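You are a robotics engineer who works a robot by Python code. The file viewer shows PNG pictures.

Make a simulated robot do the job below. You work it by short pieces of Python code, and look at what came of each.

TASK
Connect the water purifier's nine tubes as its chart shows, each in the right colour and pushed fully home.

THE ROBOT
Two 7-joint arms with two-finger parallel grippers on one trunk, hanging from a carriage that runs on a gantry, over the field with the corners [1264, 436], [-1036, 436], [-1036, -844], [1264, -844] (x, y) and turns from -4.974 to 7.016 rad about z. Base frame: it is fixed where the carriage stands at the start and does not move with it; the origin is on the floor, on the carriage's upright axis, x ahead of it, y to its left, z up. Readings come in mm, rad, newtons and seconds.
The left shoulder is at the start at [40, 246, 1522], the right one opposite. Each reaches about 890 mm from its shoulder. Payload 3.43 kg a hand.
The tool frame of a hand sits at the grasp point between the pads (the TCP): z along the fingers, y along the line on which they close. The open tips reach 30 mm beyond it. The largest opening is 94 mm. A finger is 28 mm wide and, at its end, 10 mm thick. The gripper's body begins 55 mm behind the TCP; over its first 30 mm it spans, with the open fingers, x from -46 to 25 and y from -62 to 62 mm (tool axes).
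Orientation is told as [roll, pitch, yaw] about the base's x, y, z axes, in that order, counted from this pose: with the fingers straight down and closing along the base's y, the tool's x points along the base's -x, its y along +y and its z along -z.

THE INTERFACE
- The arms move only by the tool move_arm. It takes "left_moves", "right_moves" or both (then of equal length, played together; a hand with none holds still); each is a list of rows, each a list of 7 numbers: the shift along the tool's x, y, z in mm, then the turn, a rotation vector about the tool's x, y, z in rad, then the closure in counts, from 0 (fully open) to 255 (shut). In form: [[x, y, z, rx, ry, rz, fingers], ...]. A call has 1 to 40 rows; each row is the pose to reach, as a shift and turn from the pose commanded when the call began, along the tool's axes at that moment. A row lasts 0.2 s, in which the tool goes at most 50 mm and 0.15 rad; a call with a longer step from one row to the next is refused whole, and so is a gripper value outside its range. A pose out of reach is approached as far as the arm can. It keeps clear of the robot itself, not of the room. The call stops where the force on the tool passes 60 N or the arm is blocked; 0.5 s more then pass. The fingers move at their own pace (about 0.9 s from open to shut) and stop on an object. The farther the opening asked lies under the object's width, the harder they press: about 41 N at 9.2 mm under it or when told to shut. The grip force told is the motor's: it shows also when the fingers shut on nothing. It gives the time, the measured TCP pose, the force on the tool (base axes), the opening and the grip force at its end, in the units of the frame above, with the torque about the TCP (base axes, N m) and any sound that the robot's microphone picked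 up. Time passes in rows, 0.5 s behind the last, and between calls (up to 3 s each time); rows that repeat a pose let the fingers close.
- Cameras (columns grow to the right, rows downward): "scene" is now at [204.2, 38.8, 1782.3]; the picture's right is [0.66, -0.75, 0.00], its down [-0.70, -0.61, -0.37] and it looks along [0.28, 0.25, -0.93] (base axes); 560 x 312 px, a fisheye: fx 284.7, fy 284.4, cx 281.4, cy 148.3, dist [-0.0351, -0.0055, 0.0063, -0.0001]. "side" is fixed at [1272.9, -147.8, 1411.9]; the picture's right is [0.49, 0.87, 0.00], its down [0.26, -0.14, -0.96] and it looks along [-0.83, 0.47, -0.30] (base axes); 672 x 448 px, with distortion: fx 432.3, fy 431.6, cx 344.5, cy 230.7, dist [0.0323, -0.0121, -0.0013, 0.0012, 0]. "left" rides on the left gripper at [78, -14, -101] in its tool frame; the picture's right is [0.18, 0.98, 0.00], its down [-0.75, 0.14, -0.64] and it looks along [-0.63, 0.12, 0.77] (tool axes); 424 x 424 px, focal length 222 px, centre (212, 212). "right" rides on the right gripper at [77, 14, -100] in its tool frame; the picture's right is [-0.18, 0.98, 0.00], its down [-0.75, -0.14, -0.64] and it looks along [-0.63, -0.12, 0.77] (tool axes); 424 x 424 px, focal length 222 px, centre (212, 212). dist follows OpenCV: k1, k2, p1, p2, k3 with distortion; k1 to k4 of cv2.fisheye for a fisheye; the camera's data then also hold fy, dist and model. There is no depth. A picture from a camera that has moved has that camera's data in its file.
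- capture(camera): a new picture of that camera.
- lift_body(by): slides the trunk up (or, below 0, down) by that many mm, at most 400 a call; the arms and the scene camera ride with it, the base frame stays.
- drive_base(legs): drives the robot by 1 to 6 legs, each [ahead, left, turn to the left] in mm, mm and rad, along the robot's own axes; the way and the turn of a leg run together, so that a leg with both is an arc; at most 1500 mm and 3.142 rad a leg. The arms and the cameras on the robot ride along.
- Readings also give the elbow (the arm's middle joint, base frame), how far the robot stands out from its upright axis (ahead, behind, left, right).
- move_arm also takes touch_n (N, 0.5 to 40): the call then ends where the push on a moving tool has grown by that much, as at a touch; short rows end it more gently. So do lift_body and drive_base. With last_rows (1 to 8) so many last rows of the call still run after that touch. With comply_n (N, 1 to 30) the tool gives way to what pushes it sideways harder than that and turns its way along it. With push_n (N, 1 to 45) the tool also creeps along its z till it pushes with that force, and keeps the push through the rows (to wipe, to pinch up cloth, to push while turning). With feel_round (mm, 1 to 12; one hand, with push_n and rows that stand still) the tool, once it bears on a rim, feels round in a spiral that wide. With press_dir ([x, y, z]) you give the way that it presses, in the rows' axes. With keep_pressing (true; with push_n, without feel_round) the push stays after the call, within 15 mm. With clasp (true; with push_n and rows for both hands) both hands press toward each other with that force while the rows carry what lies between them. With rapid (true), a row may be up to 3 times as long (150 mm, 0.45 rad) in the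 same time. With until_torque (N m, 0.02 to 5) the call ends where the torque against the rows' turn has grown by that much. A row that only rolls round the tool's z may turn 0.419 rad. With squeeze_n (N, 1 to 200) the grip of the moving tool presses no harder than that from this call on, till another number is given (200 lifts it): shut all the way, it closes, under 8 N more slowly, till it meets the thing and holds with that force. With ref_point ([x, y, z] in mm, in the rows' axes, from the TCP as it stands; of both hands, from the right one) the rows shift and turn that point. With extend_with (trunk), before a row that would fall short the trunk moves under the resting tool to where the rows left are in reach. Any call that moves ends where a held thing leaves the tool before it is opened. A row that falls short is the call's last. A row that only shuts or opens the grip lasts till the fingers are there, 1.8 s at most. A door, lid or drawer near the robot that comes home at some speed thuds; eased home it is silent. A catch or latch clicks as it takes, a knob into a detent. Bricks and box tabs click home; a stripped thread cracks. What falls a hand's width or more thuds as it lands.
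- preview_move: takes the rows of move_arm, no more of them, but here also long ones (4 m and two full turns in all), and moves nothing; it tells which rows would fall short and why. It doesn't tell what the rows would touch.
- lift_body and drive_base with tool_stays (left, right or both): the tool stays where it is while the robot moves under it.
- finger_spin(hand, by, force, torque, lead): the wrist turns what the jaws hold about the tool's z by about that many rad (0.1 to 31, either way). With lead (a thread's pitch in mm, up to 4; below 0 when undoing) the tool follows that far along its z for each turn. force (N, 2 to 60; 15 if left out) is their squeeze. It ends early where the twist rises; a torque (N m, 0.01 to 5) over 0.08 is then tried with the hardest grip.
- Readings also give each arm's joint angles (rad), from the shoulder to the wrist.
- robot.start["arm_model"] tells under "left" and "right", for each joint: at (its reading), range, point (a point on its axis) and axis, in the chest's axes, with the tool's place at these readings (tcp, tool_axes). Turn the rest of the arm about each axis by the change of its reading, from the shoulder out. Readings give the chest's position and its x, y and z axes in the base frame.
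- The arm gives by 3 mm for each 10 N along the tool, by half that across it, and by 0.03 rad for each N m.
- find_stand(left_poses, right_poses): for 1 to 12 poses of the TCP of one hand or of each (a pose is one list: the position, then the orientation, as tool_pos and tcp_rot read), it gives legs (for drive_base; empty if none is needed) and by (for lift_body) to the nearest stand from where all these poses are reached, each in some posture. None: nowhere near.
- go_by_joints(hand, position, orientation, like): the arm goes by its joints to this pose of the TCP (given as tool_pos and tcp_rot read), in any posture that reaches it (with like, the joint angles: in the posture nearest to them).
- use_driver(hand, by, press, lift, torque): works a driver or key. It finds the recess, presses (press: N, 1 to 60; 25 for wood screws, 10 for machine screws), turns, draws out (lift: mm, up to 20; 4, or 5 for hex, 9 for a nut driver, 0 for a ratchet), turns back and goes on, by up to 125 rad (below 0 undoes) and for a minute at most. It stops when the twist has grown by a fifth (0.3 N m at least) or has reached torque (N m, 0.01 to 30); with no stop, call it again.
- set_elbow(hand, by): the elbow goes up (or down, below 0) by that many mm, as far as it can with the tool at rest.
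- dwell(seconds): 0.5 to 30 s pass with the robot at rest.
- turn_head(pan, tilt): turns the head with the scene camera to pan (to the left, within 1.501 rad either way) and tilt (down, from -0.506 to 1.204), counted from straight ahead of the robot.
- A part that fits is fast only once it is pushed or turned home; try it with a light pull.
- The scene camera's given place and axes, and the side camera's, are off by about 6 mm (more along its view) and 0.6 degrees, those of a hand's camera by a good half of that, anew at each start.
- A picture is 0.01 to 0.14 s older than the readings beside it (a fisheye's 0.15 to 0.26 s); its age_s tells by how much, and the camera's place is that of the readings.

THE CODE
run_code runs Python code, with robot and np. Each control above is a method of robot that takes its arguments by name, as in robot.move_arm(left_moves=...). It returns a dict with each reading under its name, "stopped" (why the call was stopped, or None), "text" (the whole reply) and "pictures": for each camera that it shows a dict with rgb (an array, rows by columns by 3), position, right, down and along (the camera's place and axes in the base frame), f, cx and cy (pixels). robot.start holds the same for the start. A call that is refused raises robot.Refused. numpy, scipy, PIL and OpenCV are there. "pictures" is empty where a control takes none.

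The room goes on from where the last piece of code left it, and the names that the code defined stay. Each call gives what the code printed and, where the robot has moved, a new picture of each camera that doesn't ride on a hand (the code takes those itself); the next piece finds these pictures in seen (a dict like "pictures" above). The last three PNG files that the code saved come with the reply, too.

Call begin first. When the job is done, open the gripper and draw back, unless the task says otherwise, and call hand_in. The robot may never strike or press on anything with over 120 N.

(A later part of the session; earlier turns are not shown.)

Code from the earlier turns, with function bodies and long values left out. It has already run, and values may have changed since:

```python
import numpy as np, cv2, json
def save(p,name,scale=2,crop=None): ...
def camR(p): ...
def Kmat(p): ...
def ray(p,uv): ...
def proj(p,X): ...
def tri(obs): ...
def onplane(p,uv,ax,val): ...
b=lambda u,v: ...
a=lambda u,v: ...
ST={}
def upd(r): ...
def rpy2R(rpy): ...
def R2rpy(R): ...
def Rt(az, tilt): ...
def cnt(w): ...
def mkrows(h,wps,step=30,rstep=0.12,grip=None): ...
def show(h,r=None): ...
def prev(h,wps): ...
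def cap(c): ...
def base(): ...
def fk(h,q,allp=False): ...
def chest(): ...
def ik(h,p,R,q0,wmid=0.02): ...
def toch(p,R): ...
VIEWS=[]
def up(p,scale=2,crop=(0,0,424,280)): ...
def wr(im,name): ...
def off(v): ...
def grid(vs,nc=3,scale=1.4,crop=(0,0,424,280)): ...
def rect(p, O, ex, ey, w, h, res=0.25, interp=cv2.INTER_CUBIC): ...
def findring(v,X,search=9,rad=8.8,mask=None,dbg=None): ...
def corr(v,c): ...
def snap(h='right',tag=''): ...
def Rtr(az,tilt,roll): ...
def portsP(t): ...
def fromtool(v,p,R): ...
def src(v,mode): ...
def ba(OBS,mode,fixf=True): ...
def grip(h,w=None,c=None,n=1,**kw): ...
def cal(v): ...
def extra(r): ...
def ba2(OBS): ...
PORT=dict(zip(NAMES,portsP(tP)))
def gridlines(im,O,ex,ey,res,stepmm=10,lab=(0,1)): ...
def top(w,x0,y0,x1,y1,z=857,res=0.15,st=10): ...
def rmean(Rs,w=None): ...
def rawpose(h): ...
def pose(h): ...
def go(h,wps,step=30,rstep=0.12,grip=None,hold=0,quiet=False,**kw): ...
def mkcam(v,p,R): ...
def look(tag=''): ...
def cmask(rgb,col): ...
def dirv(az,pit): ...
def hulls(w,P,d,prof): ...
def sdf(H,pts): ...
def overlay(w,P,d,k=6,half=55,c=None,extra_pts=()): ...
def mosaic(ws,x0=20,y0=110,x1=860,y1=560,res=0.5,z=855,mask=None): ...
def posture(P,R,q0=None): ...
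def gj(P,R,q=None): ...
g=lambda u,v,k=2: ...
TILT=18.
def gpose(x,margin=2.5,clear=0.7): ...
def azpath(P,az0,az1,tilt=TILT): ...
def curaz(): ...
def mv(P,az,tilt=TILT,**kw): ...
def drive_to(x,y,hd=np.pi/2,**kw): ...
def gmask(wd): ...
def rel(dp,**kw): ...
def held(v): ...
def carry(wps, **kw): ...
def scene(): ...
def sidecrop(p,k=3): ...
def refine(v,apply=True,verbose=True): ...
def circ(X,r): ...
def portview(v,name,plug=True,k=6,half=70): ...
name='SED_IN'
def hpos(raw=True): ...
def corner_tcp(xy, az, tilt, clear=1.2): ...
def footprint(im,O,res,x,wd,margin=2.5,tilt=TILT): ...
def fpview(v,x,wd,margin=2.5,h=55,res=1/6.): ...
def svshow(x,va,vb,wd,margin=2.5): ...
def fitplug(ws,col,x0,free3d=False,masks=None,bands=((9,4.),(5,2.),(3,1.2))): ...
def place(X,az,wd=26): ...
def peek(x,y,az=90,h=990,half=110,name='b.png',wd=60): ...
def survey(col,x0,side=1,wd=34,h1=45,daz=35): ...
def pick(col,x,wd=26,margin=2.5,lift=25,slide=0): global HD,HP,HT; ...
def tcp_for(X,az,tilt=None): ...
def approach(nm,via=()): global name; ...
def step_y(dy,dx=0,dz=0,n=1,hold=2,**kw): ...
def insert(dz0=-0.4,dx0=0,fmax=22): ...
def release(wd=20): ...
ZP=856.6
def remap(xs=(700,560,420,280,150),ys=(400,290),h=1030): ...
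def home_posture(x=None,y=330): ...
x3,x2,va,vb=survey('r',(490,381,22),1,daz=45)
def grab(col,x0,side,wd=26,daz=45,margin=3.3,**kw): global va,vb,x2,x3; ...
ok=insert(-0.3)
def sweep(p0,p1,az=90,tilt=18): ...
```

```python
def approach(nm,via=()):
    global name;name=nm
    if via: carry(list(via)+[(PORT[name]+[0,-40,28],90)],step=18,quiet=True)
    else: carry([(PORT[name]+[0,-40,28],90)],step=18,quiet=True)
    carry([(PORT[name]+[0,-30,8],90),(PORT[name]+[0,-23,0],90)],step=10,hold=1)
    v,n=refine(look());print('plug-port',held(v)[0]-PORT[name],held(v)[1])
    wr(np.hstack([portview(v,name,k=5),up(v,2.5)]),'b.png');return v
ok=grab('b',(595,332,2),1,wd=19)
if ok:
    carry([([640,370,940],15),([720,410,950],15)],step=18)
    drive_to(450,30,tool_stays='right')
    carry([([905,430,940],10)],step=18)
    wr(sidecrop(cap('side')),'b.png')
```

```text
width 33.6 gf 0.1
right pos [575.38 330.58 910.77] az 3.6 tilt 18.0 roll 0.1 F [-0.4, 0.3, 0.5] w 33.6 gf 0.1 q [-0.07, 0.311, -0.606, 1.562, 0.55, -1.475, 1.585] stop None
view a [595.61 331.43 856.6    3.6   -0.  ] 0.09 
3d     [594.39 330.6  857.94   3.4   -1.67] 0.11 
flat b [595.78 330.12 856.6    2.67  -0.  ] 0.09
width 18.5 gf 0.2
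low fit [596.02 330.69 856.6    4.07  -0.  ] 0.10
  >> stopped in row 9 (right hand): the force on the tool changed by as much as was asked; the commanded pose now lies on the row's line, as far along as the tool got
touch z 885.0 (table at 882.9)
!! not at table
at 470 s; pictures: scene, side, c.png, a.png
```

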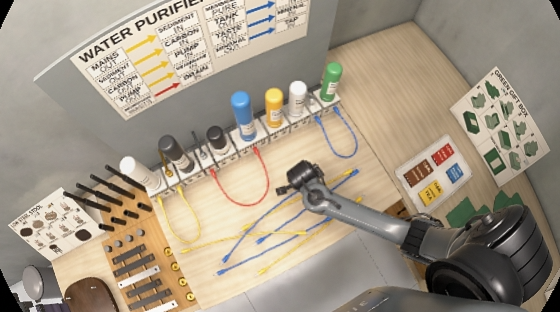

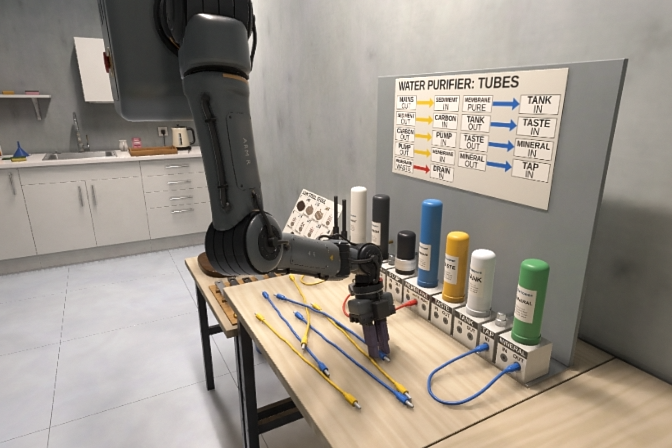

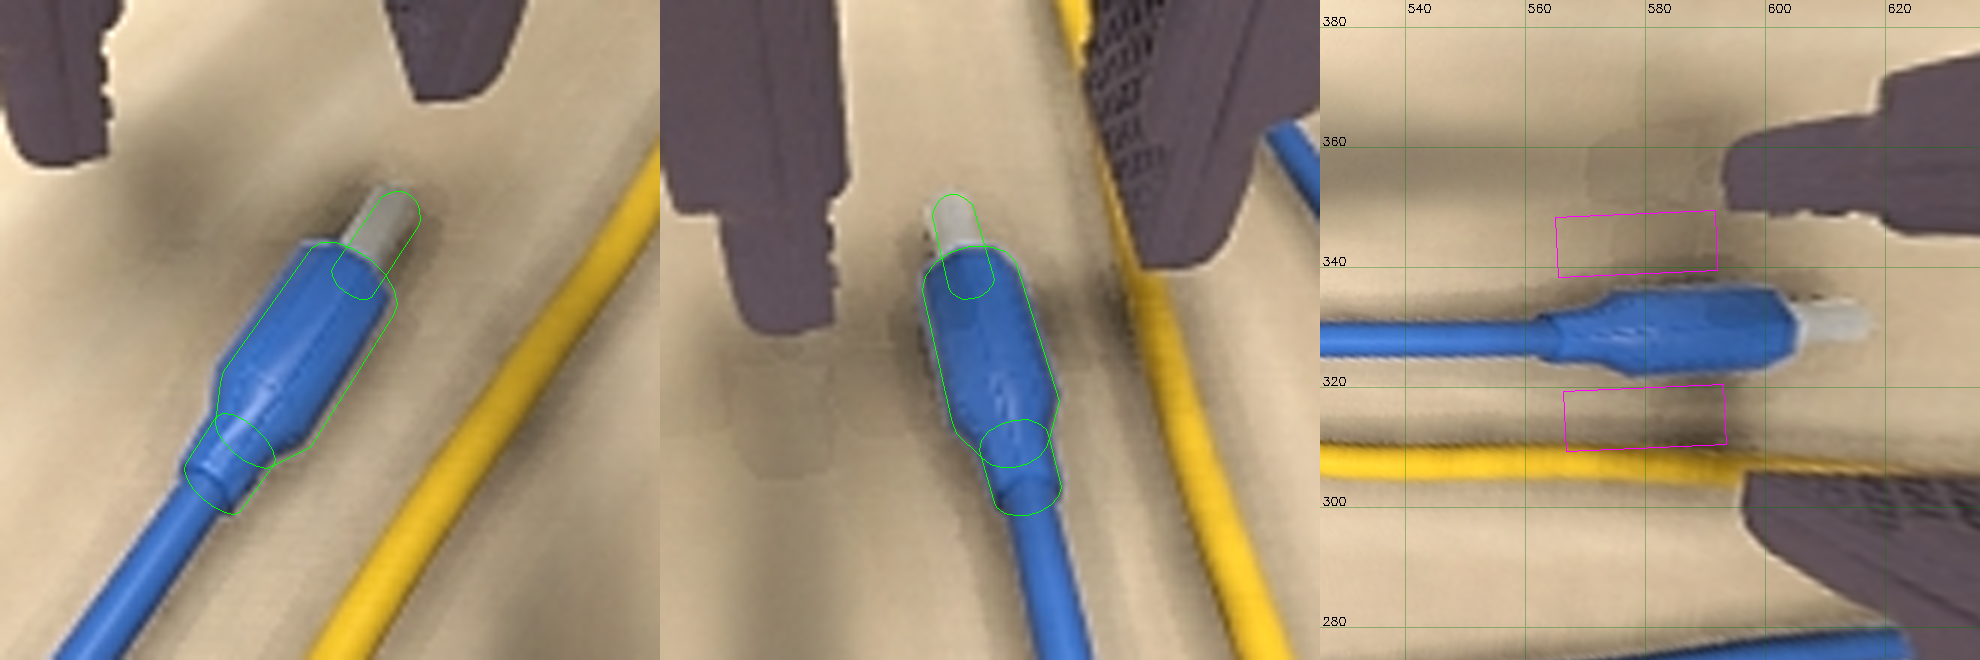

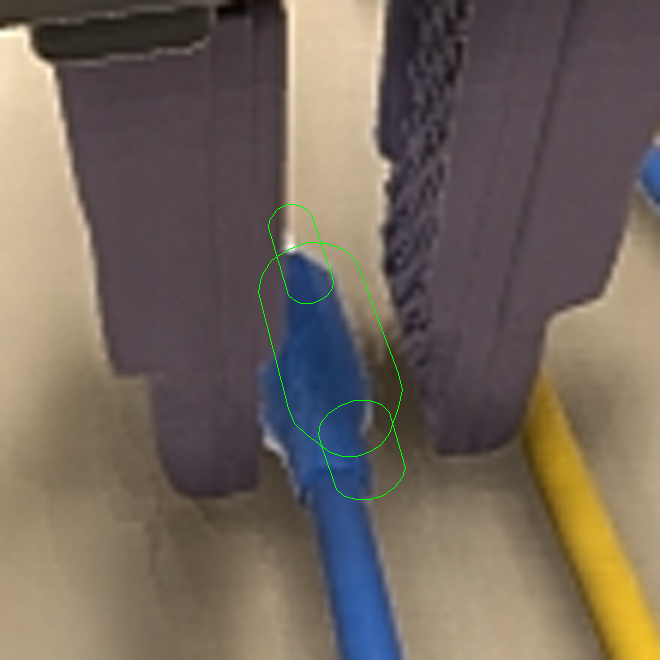

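```python
print(VIEWS[-1]['tp'],VIEWS[-2]['tp'],rawpose('right')[0],ST['right_ft_force'])
imA=overlay(VIEWS[-2],np.array([596.02,330.69,856.6]),dirv(4,0))
rel([0,0,25],step=5)
grip('right',34)
v=look();x2,e=fitplug([v],'b',x2,False,[gmask(34)]);print(x2,e)
wr(np.hstack([imA,overlay(v,x2[:3],dirv(*x2[3:])),fpview(v,x2,18,3.3)]),'a.png')
```

```text
[569.42 329.95 884.98] [569.89 328.86 894.41] [570.6 329.9 884.6] [0.3, 0.1, 0.5]
  !! off target by [ 2.18 -2.25 -0.48]
right pos [571.6 327.7 909.5] az 4.2 tilt 18.1 roll -0.1 F [-0.8, -0.5, 0.4] w 18.5 gf 0.1 q [-0.061, 0.314, -0.632, 1.557, 0.565, -1.478, 1.581] stop None
width 33.7 gf 0.1
[594.25 333.52 856.6    3.22  -0.  ] 0.11392080343576053
at 473 s; pictures: scene, side, a.png
```

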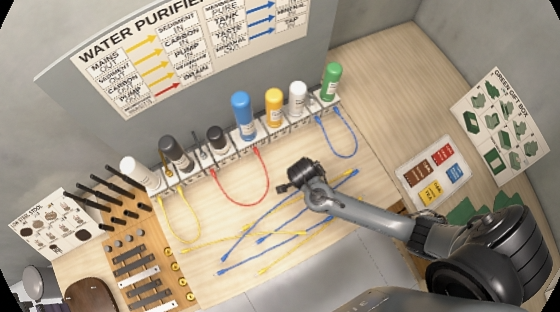

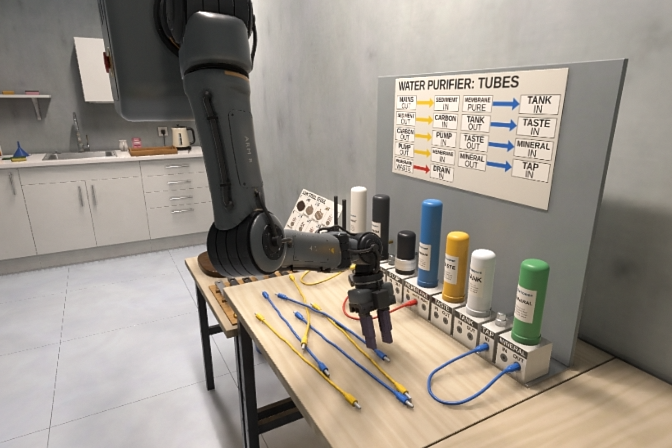

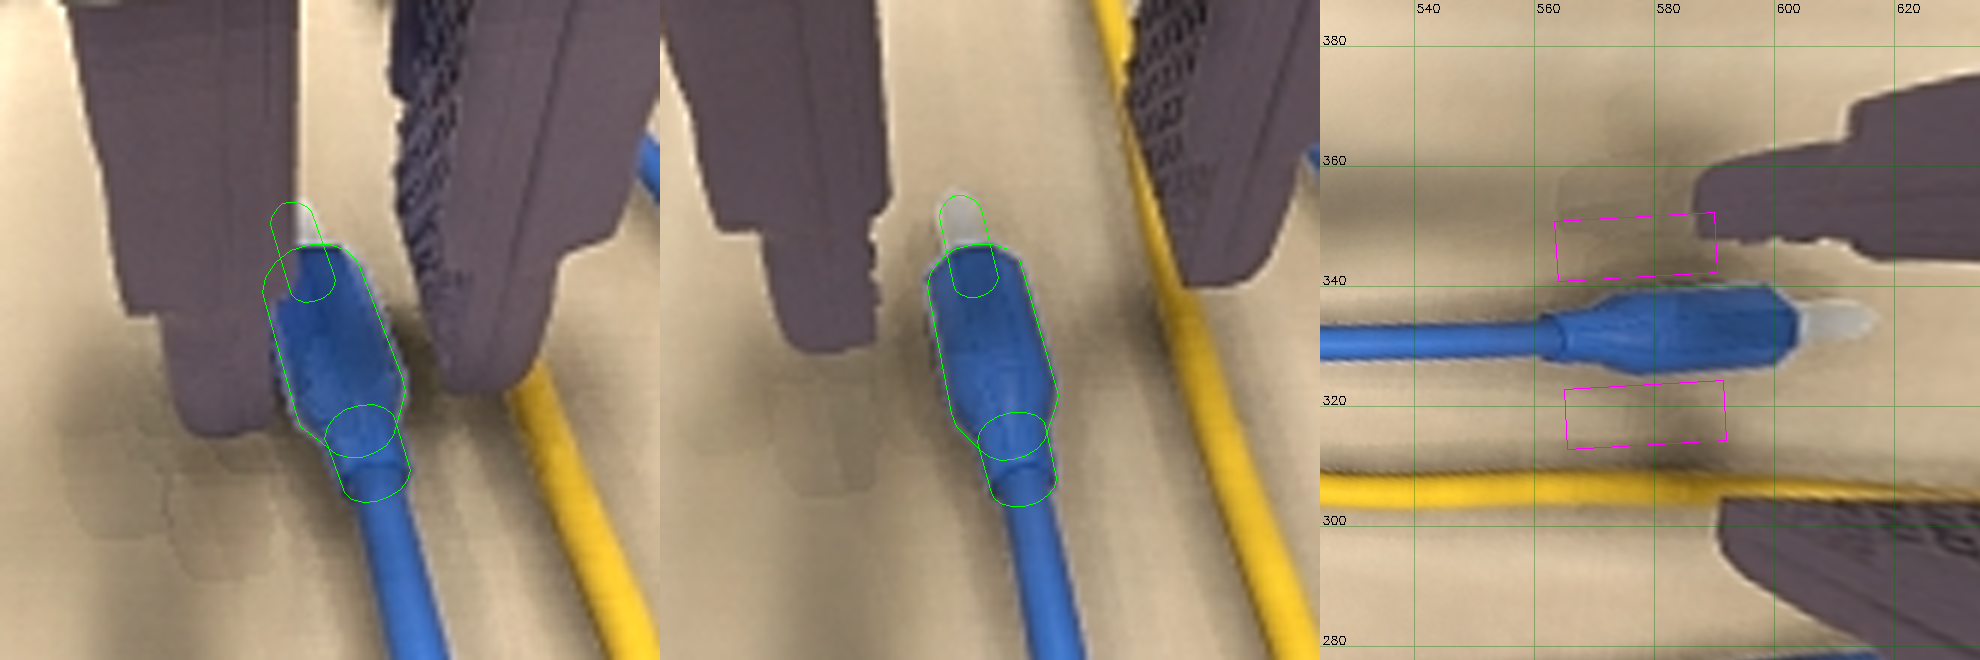

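```python
ok=pick('b',x2,20,3.3)
if ok:
    carry([([640,370,940],15),([720,410,950],15)],step=18)
    drive_to(450,30,tool_stays='right')
    carry([([905,430,940],10)],step=18)
    wr(sidecrop(cap('side')),'b.png')
```

```text
width 19.8 gf 0.0
low fit [594.22 334.42 856.6    3.85  -0.  ] 0.12
  >> stopped in row 10 (right hand): the force on the tool changed by as much as was asked; the commanded pose now lies on the row's line, as far along as the tool got
touch z 883.4 (table at 882.9)
last fit [594.35 334.81 856.6    4.64  -0.  ] 0.14
HP [-16.11   0.27  33.11] margin 2.8
width 12.0 gf 40.9
right pos [569.53 332.91 908.46] az 3.6 tilt 17.6 roll 0.2 F [-0.5, 0.0, -0.4] w 12.0 gf 41.0 q [-0.059, 0.297, -0.616, 1.543, 0.571, -1.466, 1.567] stop None
right pos [695.31 403.07 976.63] az 15.1 tilt 18.1 roll 0.0 F [-0.5, 0.0, 0.1] w 12.0 gf 41.1 q [-0.049, 0.307, -0.195, 1.625, 0.351, -1.492, 1.173] stop None
base [452.    22.7    1.56] None
right pos [879.82 425.74 966.67] az 10.0 tilt 18.0 roll -0.0 F [0.5, 0.3, -0.7] w 12.0 gf 41.2 q [-0.101, 0.262, 0.009, 1.597, 0.347, -1.438, 1.072] stop None
at 489 s; pictures: scene, side, a.png, b.png
```

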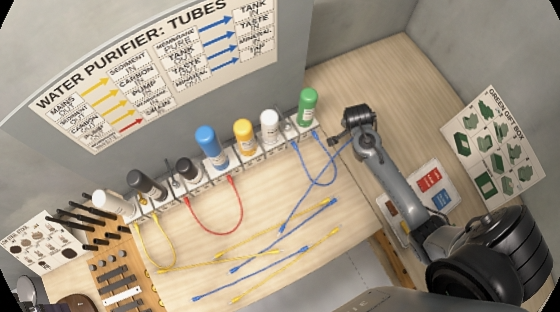

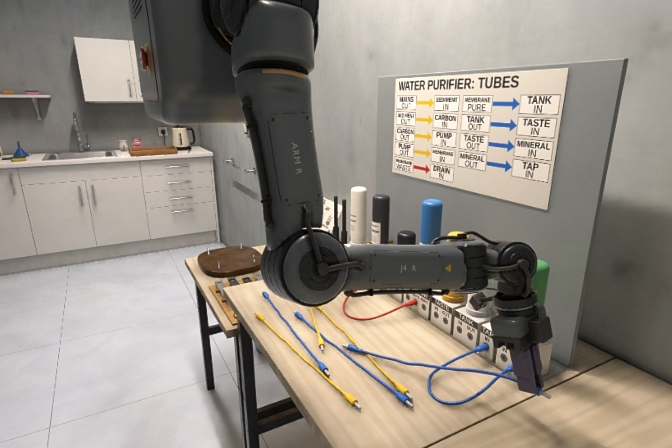

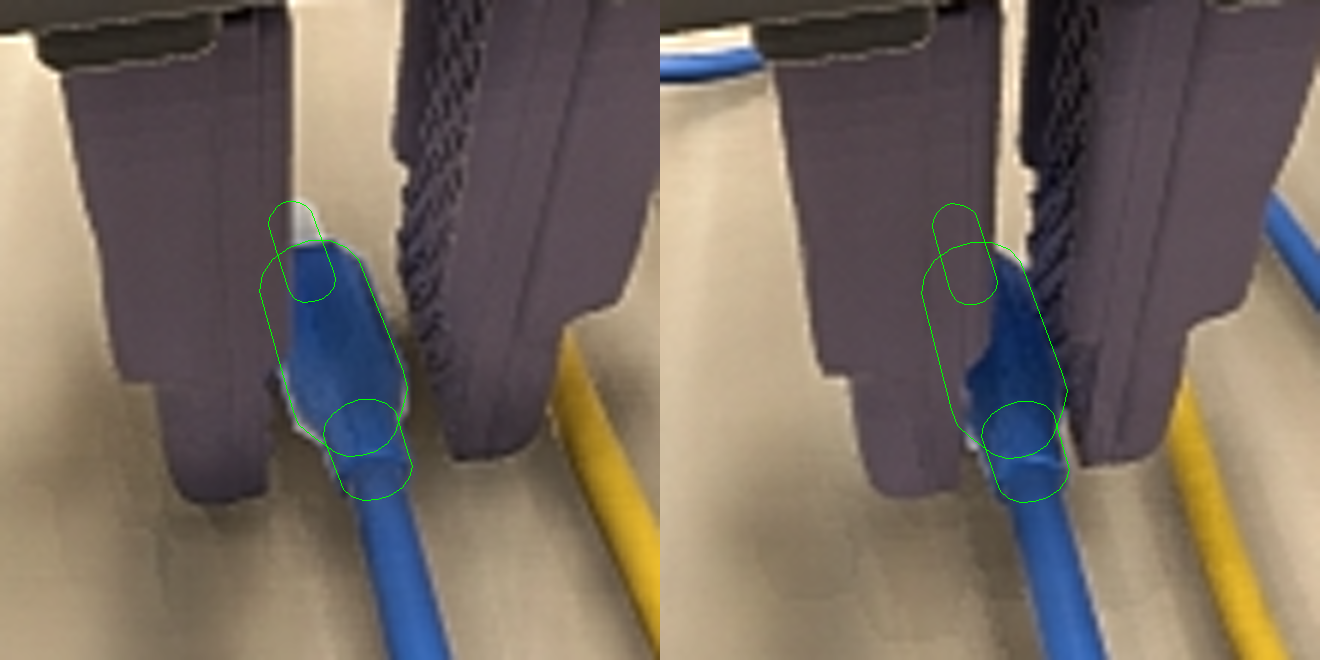

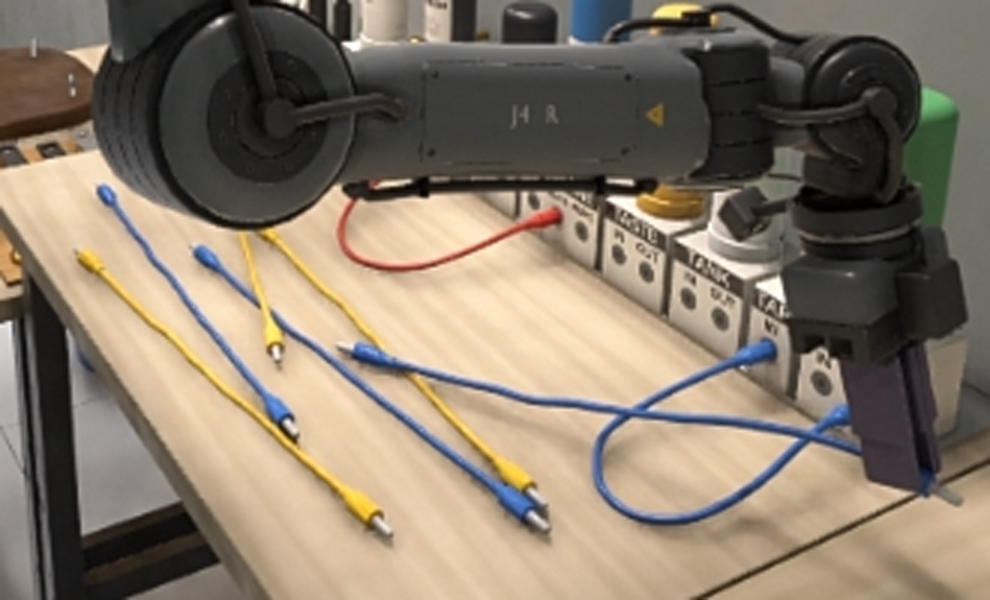

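```python
drive_to(560,30,tool_stays='right')
carry([([1000,450,915],10),([1010,430,895],5)],step=18)
def place(X,az,wd=26,h=8):
    X=np.array([X[0],X[1],ZP]);P,R=tcp_for(X,az,TILT)
    go('right',[(P+[0,0,h],R)],step=10,quiet=True)
    go('right',[(P+[0,0,-4],R)],step=1.5,touch_n=2.5)
    rel([0,0,0.4],quiet=True);grip('right',wd);rel([0,0,45],step=10,quiet=True)
place([1010,430],5,30,h=18)
mv([800,380,990],60,quiet=True)
drive_to(400,0)
v=peek(610,350,110)
```

```text
base [559.9   33.8    1.57] None
right pos [984.64 427.26 921.47] az 5.0 tilt 17.9 roll -0.0 F [0.0, 0.2, -0.9] w 12.0 gf 41.1 q [-0.072, 0.22, 0.002, 1.449, 0.386, -1.333, 1.117] stop None
right pos [985.  427.1 883.5] az 5.0 tilt 18.0 roll 0.3 F [0.6, 0.2, 0.2] w 12.0 gf 40.4 q [-0.035, 0.185, 0.016, 1.306, 0.365, -1.211, 1.126] stop stopped in row 14 (right hand): the force on the tool changed by as much as was asked; the commanded pose now lies on the row's line, as far along as the tool got
  >> stopped in row 14 (right hand): the force on the tool changed by as much as was asked; the commanded pose now lies on the row's line, as far along as the tool got
width 29.6 gf 0.0
base [399.     0.9    1.56] None
width 60.3 gf 0.0
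at 508 s; pictures: scene, side, b.png
```

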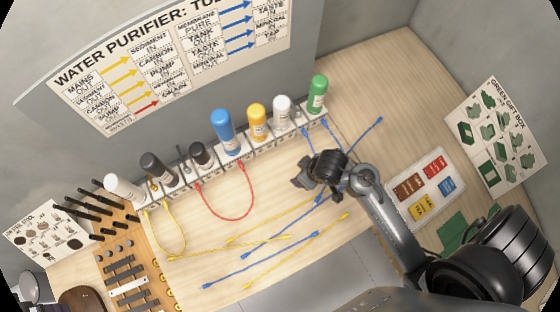

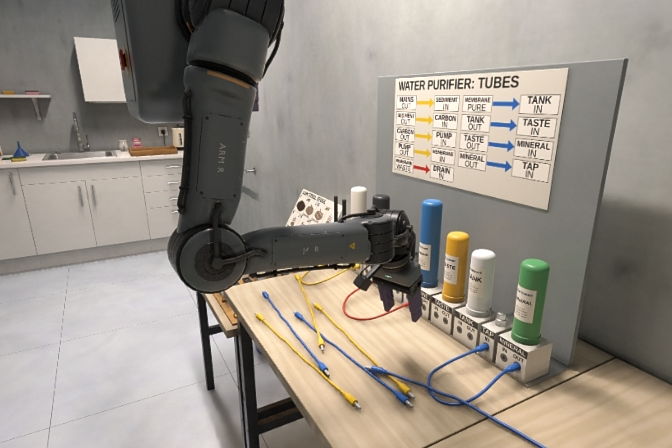

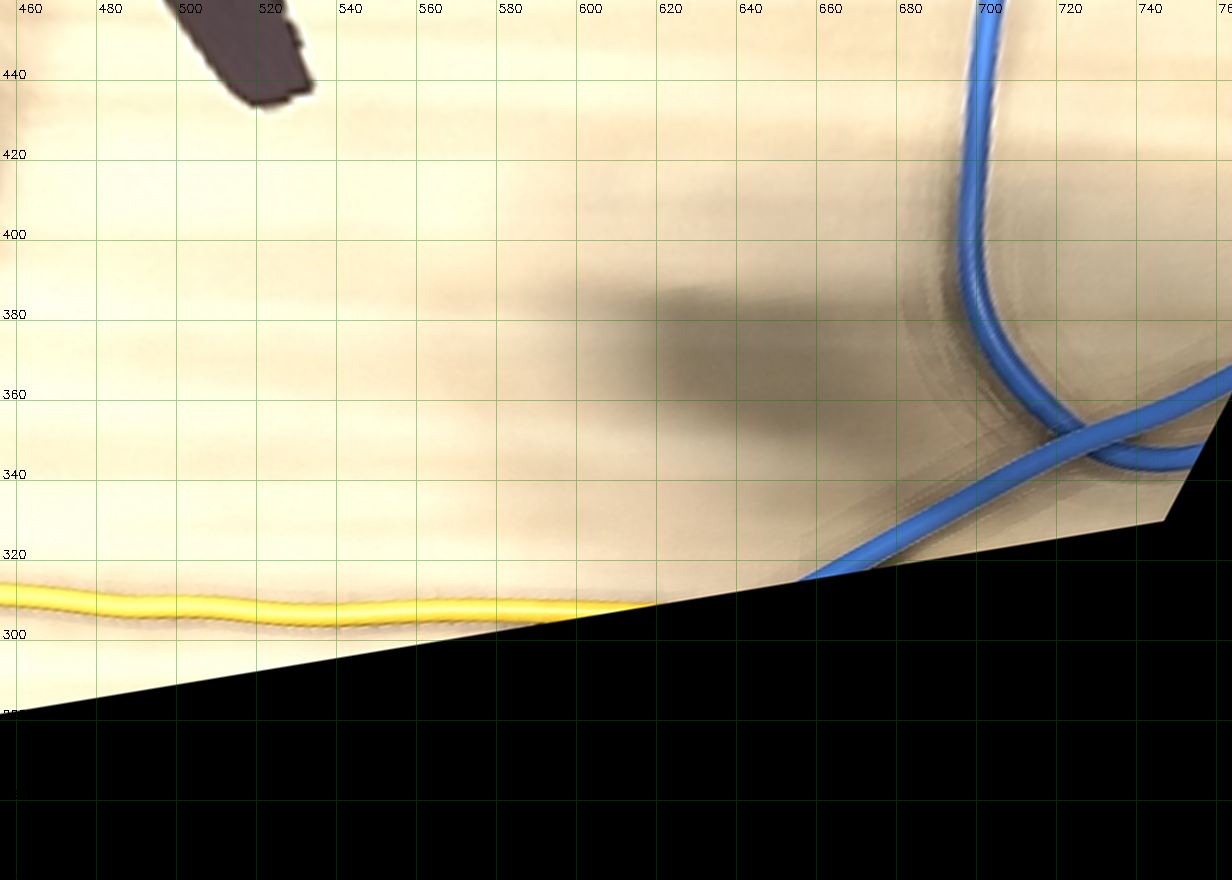

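```python
def peek(x,y,az=90,h=1010,half=100,name='b.png',wd=80):
    if pose('right')[0][2]<925: rel([0,0,30],quiet=True)
    P=np.array([x,y,h])+dirv(az,0)*10;P[1]=min(P[1],440)
    mv(P,az,3,quiet=True)
    if abs(ST['right_width']-wd)>3: grip('right',wd)
    v=look();wr(top(v,x-half*1.5,y-half,x+half*1.5,y+half,855,0.25,20),name);return v
v=peek(650,310,90)
```

```text
width 80.1 gf 0.0
at 510 s; pictures: scene, side, b.png
```

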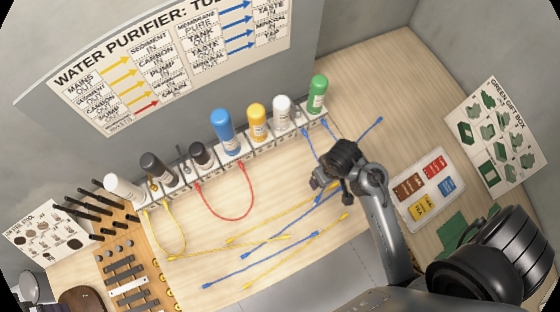

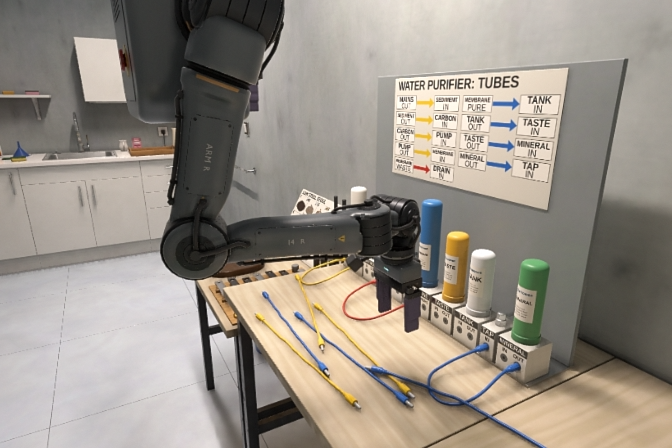

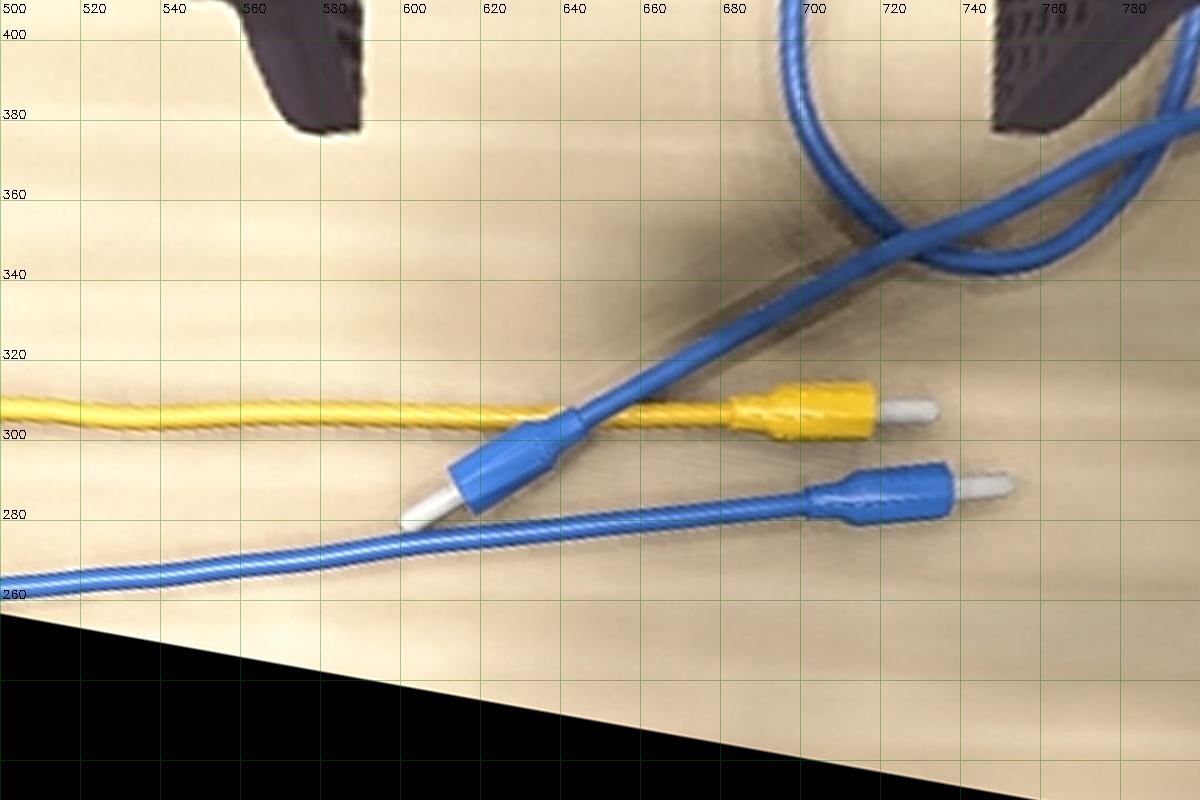

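```python
def move_tube(p0,az0,p1,az1,lift=45,zc=1.5,wd=16,via=None):
    if pose('right')[0][2]<915: rel([0,0,25],quiet=True)
    grip('right',wd)
    P,R=corner_tcp(p0,az0,18,zc)
    mv(P+[0,0,55],az0,18,quiet=True);go('right',(P+[0,0,22],R),quiet=True);v=look()
    go('right',(P,R),step=3,touch_n=2.5)
    v1=look();grip('right',3.5)
    rel([0,0,lift],step=10)
    v2=look();wr(grid([v,v1,v2],3,1.5),'a.png')
    if ST['right_width']<4.3: print('!! tube missed?');return False
    P,R=corner_tcp(p1,az1,18,3)
    mv(P+[0,0,lift],az1,18,step=15,quiet=True)
    go('right',(P,R),step=6,touch_n=2.5)
    grip('right',22);rel([0,0,45],step=12,quiet=True);return True
ok=move_tube((694,332.5),28,(650,395),5)
if ok: v=peek(600,390,90)
```

```text
width 15.7 gf 0.2
right pos [698.1  333.96 884.05] az 27.9 tilt 18.1 roll -0.0 F [0.1, -0.1, 0.7] w 15.7 gf 0.0 q [-0.236, 0.349, -0.408, 1.592, 0.311, -1.213, 1.278] stop None
width 5.5 gf 7.5
right pos [697.75 332.94 929.41] az 27.9 tilt 18.2 roll -0.0 F [0.5, 0.1, -0.5] w 5.5 gf 7.3 q [-0.267, 0.398, -0.407, 1.752, 0.342, -1.33, 1.258] stop None
right pos [654.02 395.77 886.59] az 5.1 tilt 18.0 roll 0.0 F [-0.6, 0.4, -1.1] w 5.5 gf 7.2 q [0.026, 0.204, -0.504, 1.347, 0.508, -1.368, 1.478] stop None
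width 21.6 gf 0.0
width 80.3 gf 0.1
at 533 s; pictures: scene, side, a.png, b.png
```

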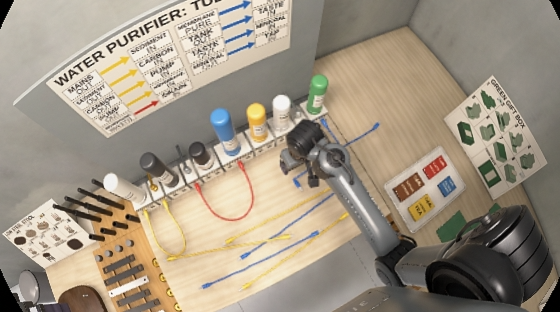

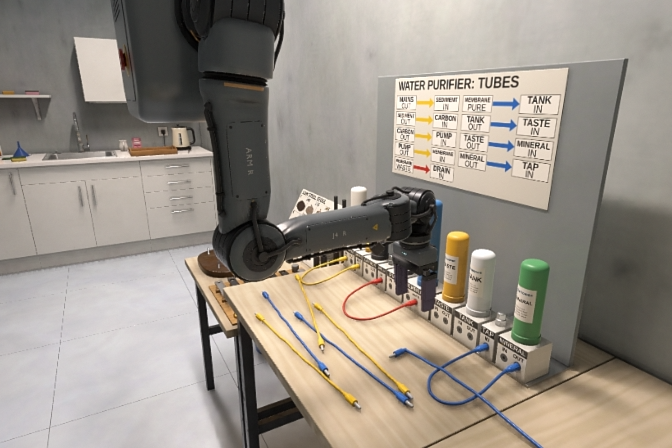

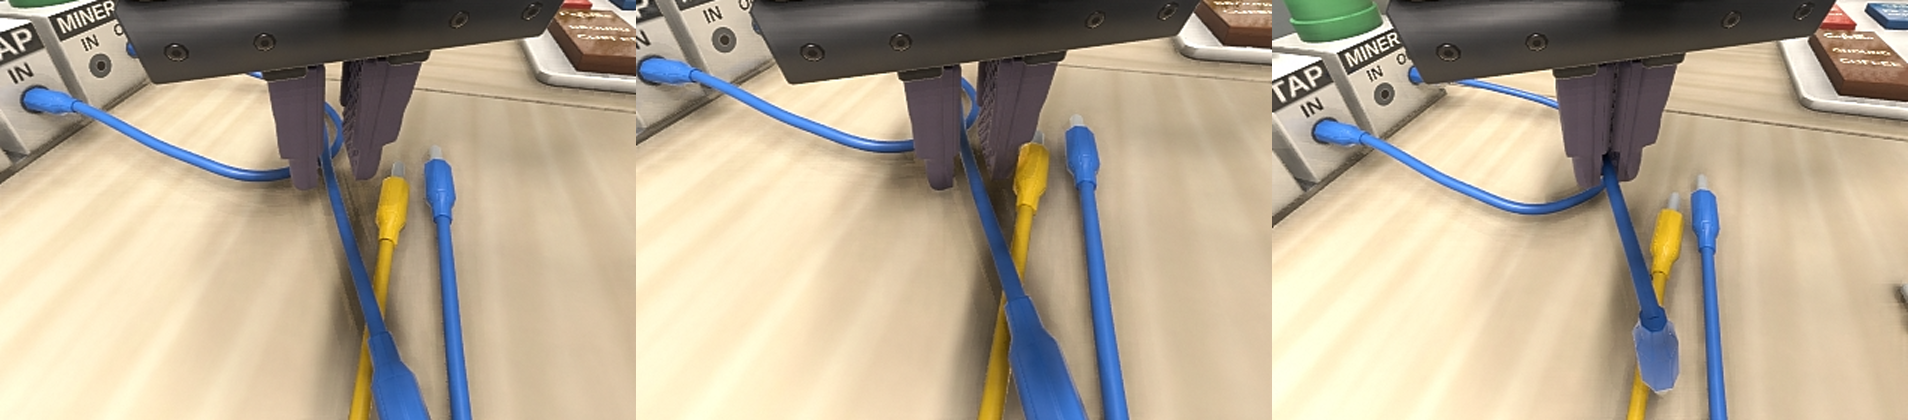

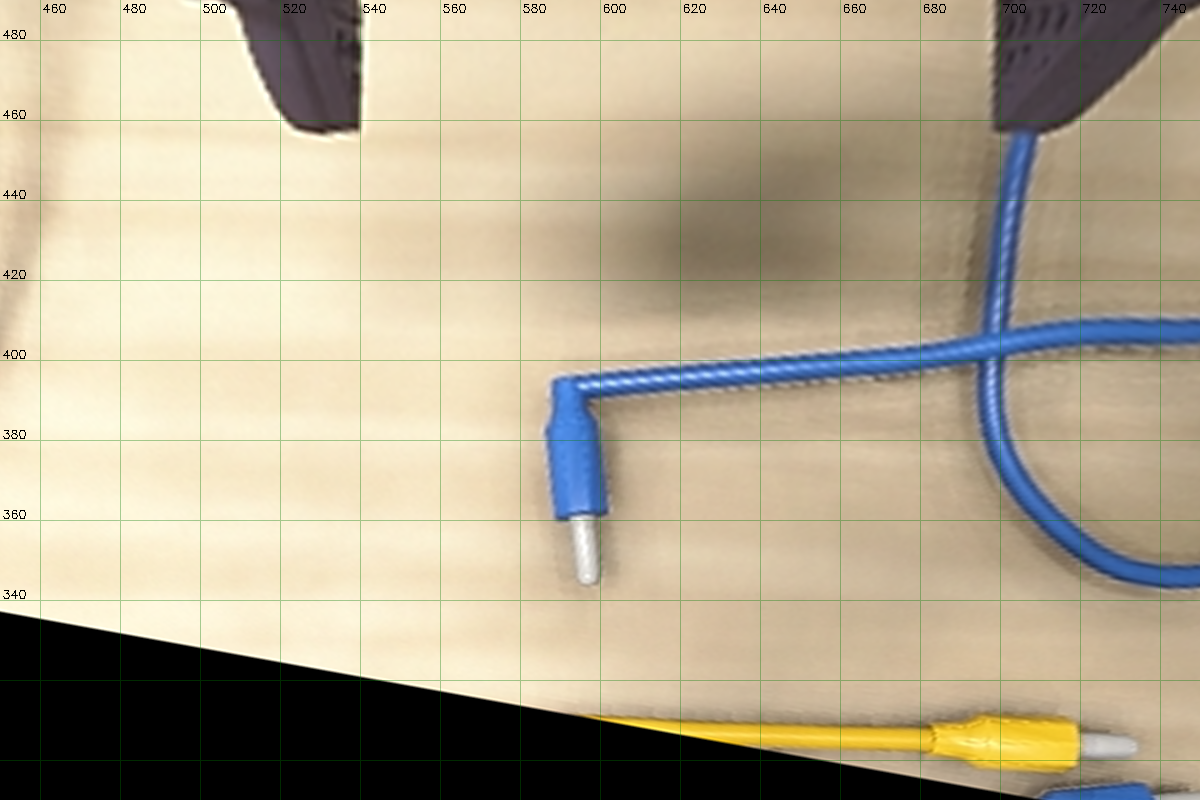

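```python
def sweep_path(pts,azs,tilt=18):
    if pose('right')[0][2]<915: rel([0,0,25],quiet=True)
    grip('right',2)
    P,R=corner_tcp(pts[0],azs[0],tilt,1.0)
    mv(P+[0,0,55],azs[0],tilt,quiet=True);go('right',(P+[0,0,25],R),quiet=True);look()
    go('right',(P,R),step=5,touch_n=3,quiet=True)
    if ST['stopped'] is None or pose('right')[0][2]<P[2]+1:
        go('right',[corner_tcp(p,a_,tilt,1.0) for p,a_ in zip(pts[1:],azs[1:])],step=4,touch_n=5)
    else: print('!! sweep landed on something')
    rel(dirv(azs[-1],0)*4+[0,0,40],step=15,quiet=True)
sweep_path([(614,357),(588,358),(570,366),(558,379)],[0,-5,-30,-55])
v=peek(580,385,90)
```

```text
width 2.7 gf 0.1
right pos [560.59 375.89 883.87] az -55.0 tilt 17.9 roll -0.0 F [0.3, -0.5, -0.1] w 2.7 gf 0.1 q [0.175, -0.072, -0.476, 1.059, 0.953, -1.543, 2.058] stop None
width 79.8 gf 0.0
at 552 s; pictures: scene, side, b.png
```

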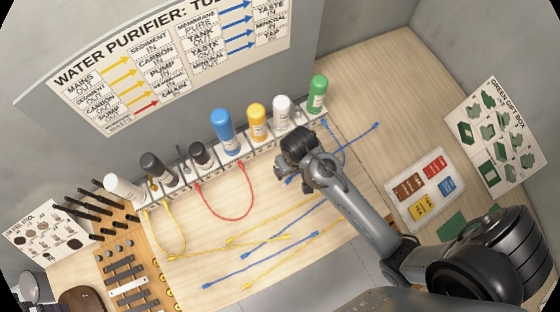

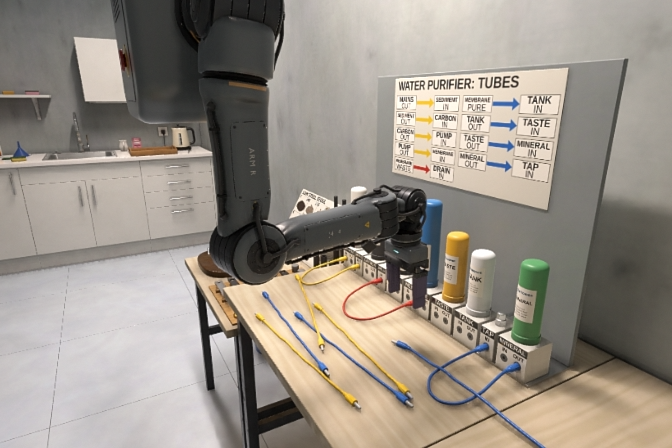

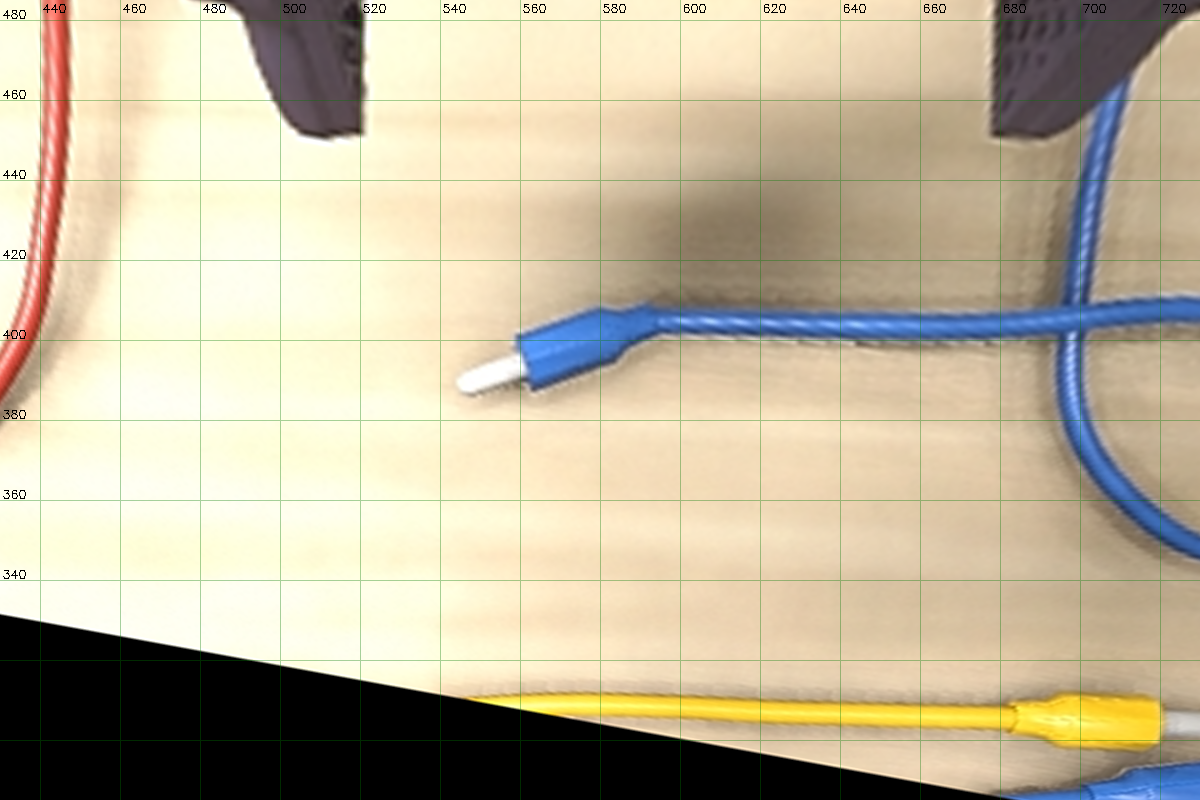

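```python
ok=grab('b',(561,394,200),-1,daz=50)
if ok: v=approach('TASTE_OUT',[([545,420,905],170),([555,460,910],120)])
```

```text
width 33.8 gf 0.1
right pos [580.01 400.49 911.93] az -161.2 tilt 18.1 roll 0.1 F [-0.3, 0.4, -1.1] w 33.8 gf 0.1 q [0.168, 0.047, 0.138, 1.161, -1.307, -1.258, -0.775] stop None
view a [560.67 394.01 856.6  198.79   0.  ] 0.15 
3d     [561.64 393.19 857.69 197.76  -3.45] 0.15 
flat b [559.96 392.61 856.6  198.74   0.  ] 0.11
width 25.7 gf 0.1
low fit [559.77 392.98 856.6  199.01  -0.  ] 0.11
  >> stopped in row 9 (right hand): the force on the tool changed by as much as was asked; the commanded pose now lies on the row's line, as far along as the tool got
touch z 883.0 (table at 882.9)
last fit [560.36 393.02 856.6  199.26  -0.  ] 0.11
HP [-16.45   0.    33.28] margin 3.2
width 12.5 gf 40.5
right pos [584.45 400.3  908.43] az -160.8 tilt 17.7 roll 0.0 F [-0.8, -0.7, 0.0] w 12.4 gf 41.3 q [0.161, 0.07, 0.106, 1.159, -1.279, -1.227, -0.791] stop None
right pos [572.65 477.39 912.5 ] az 89.8 tilt 18.0 roll 0.0 F [-0.7, 0.0, -0.7] w 12.6 gf 40.9 q [0.019, 0.017, -0.239, 1.381, 0.112, -1.086, 0.138] stop None
rings [('MEM_PURE', [0.0, 0.1]), ('TANK_OUT', [0.2, 0.5])] shift [-0.11  0.12 -0.36]
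plug-port [  0.3  -23.26  -0.76] [0. 1. 0.]
at 572 s; pictures: scene, side, c.png, a.png, b.png
```

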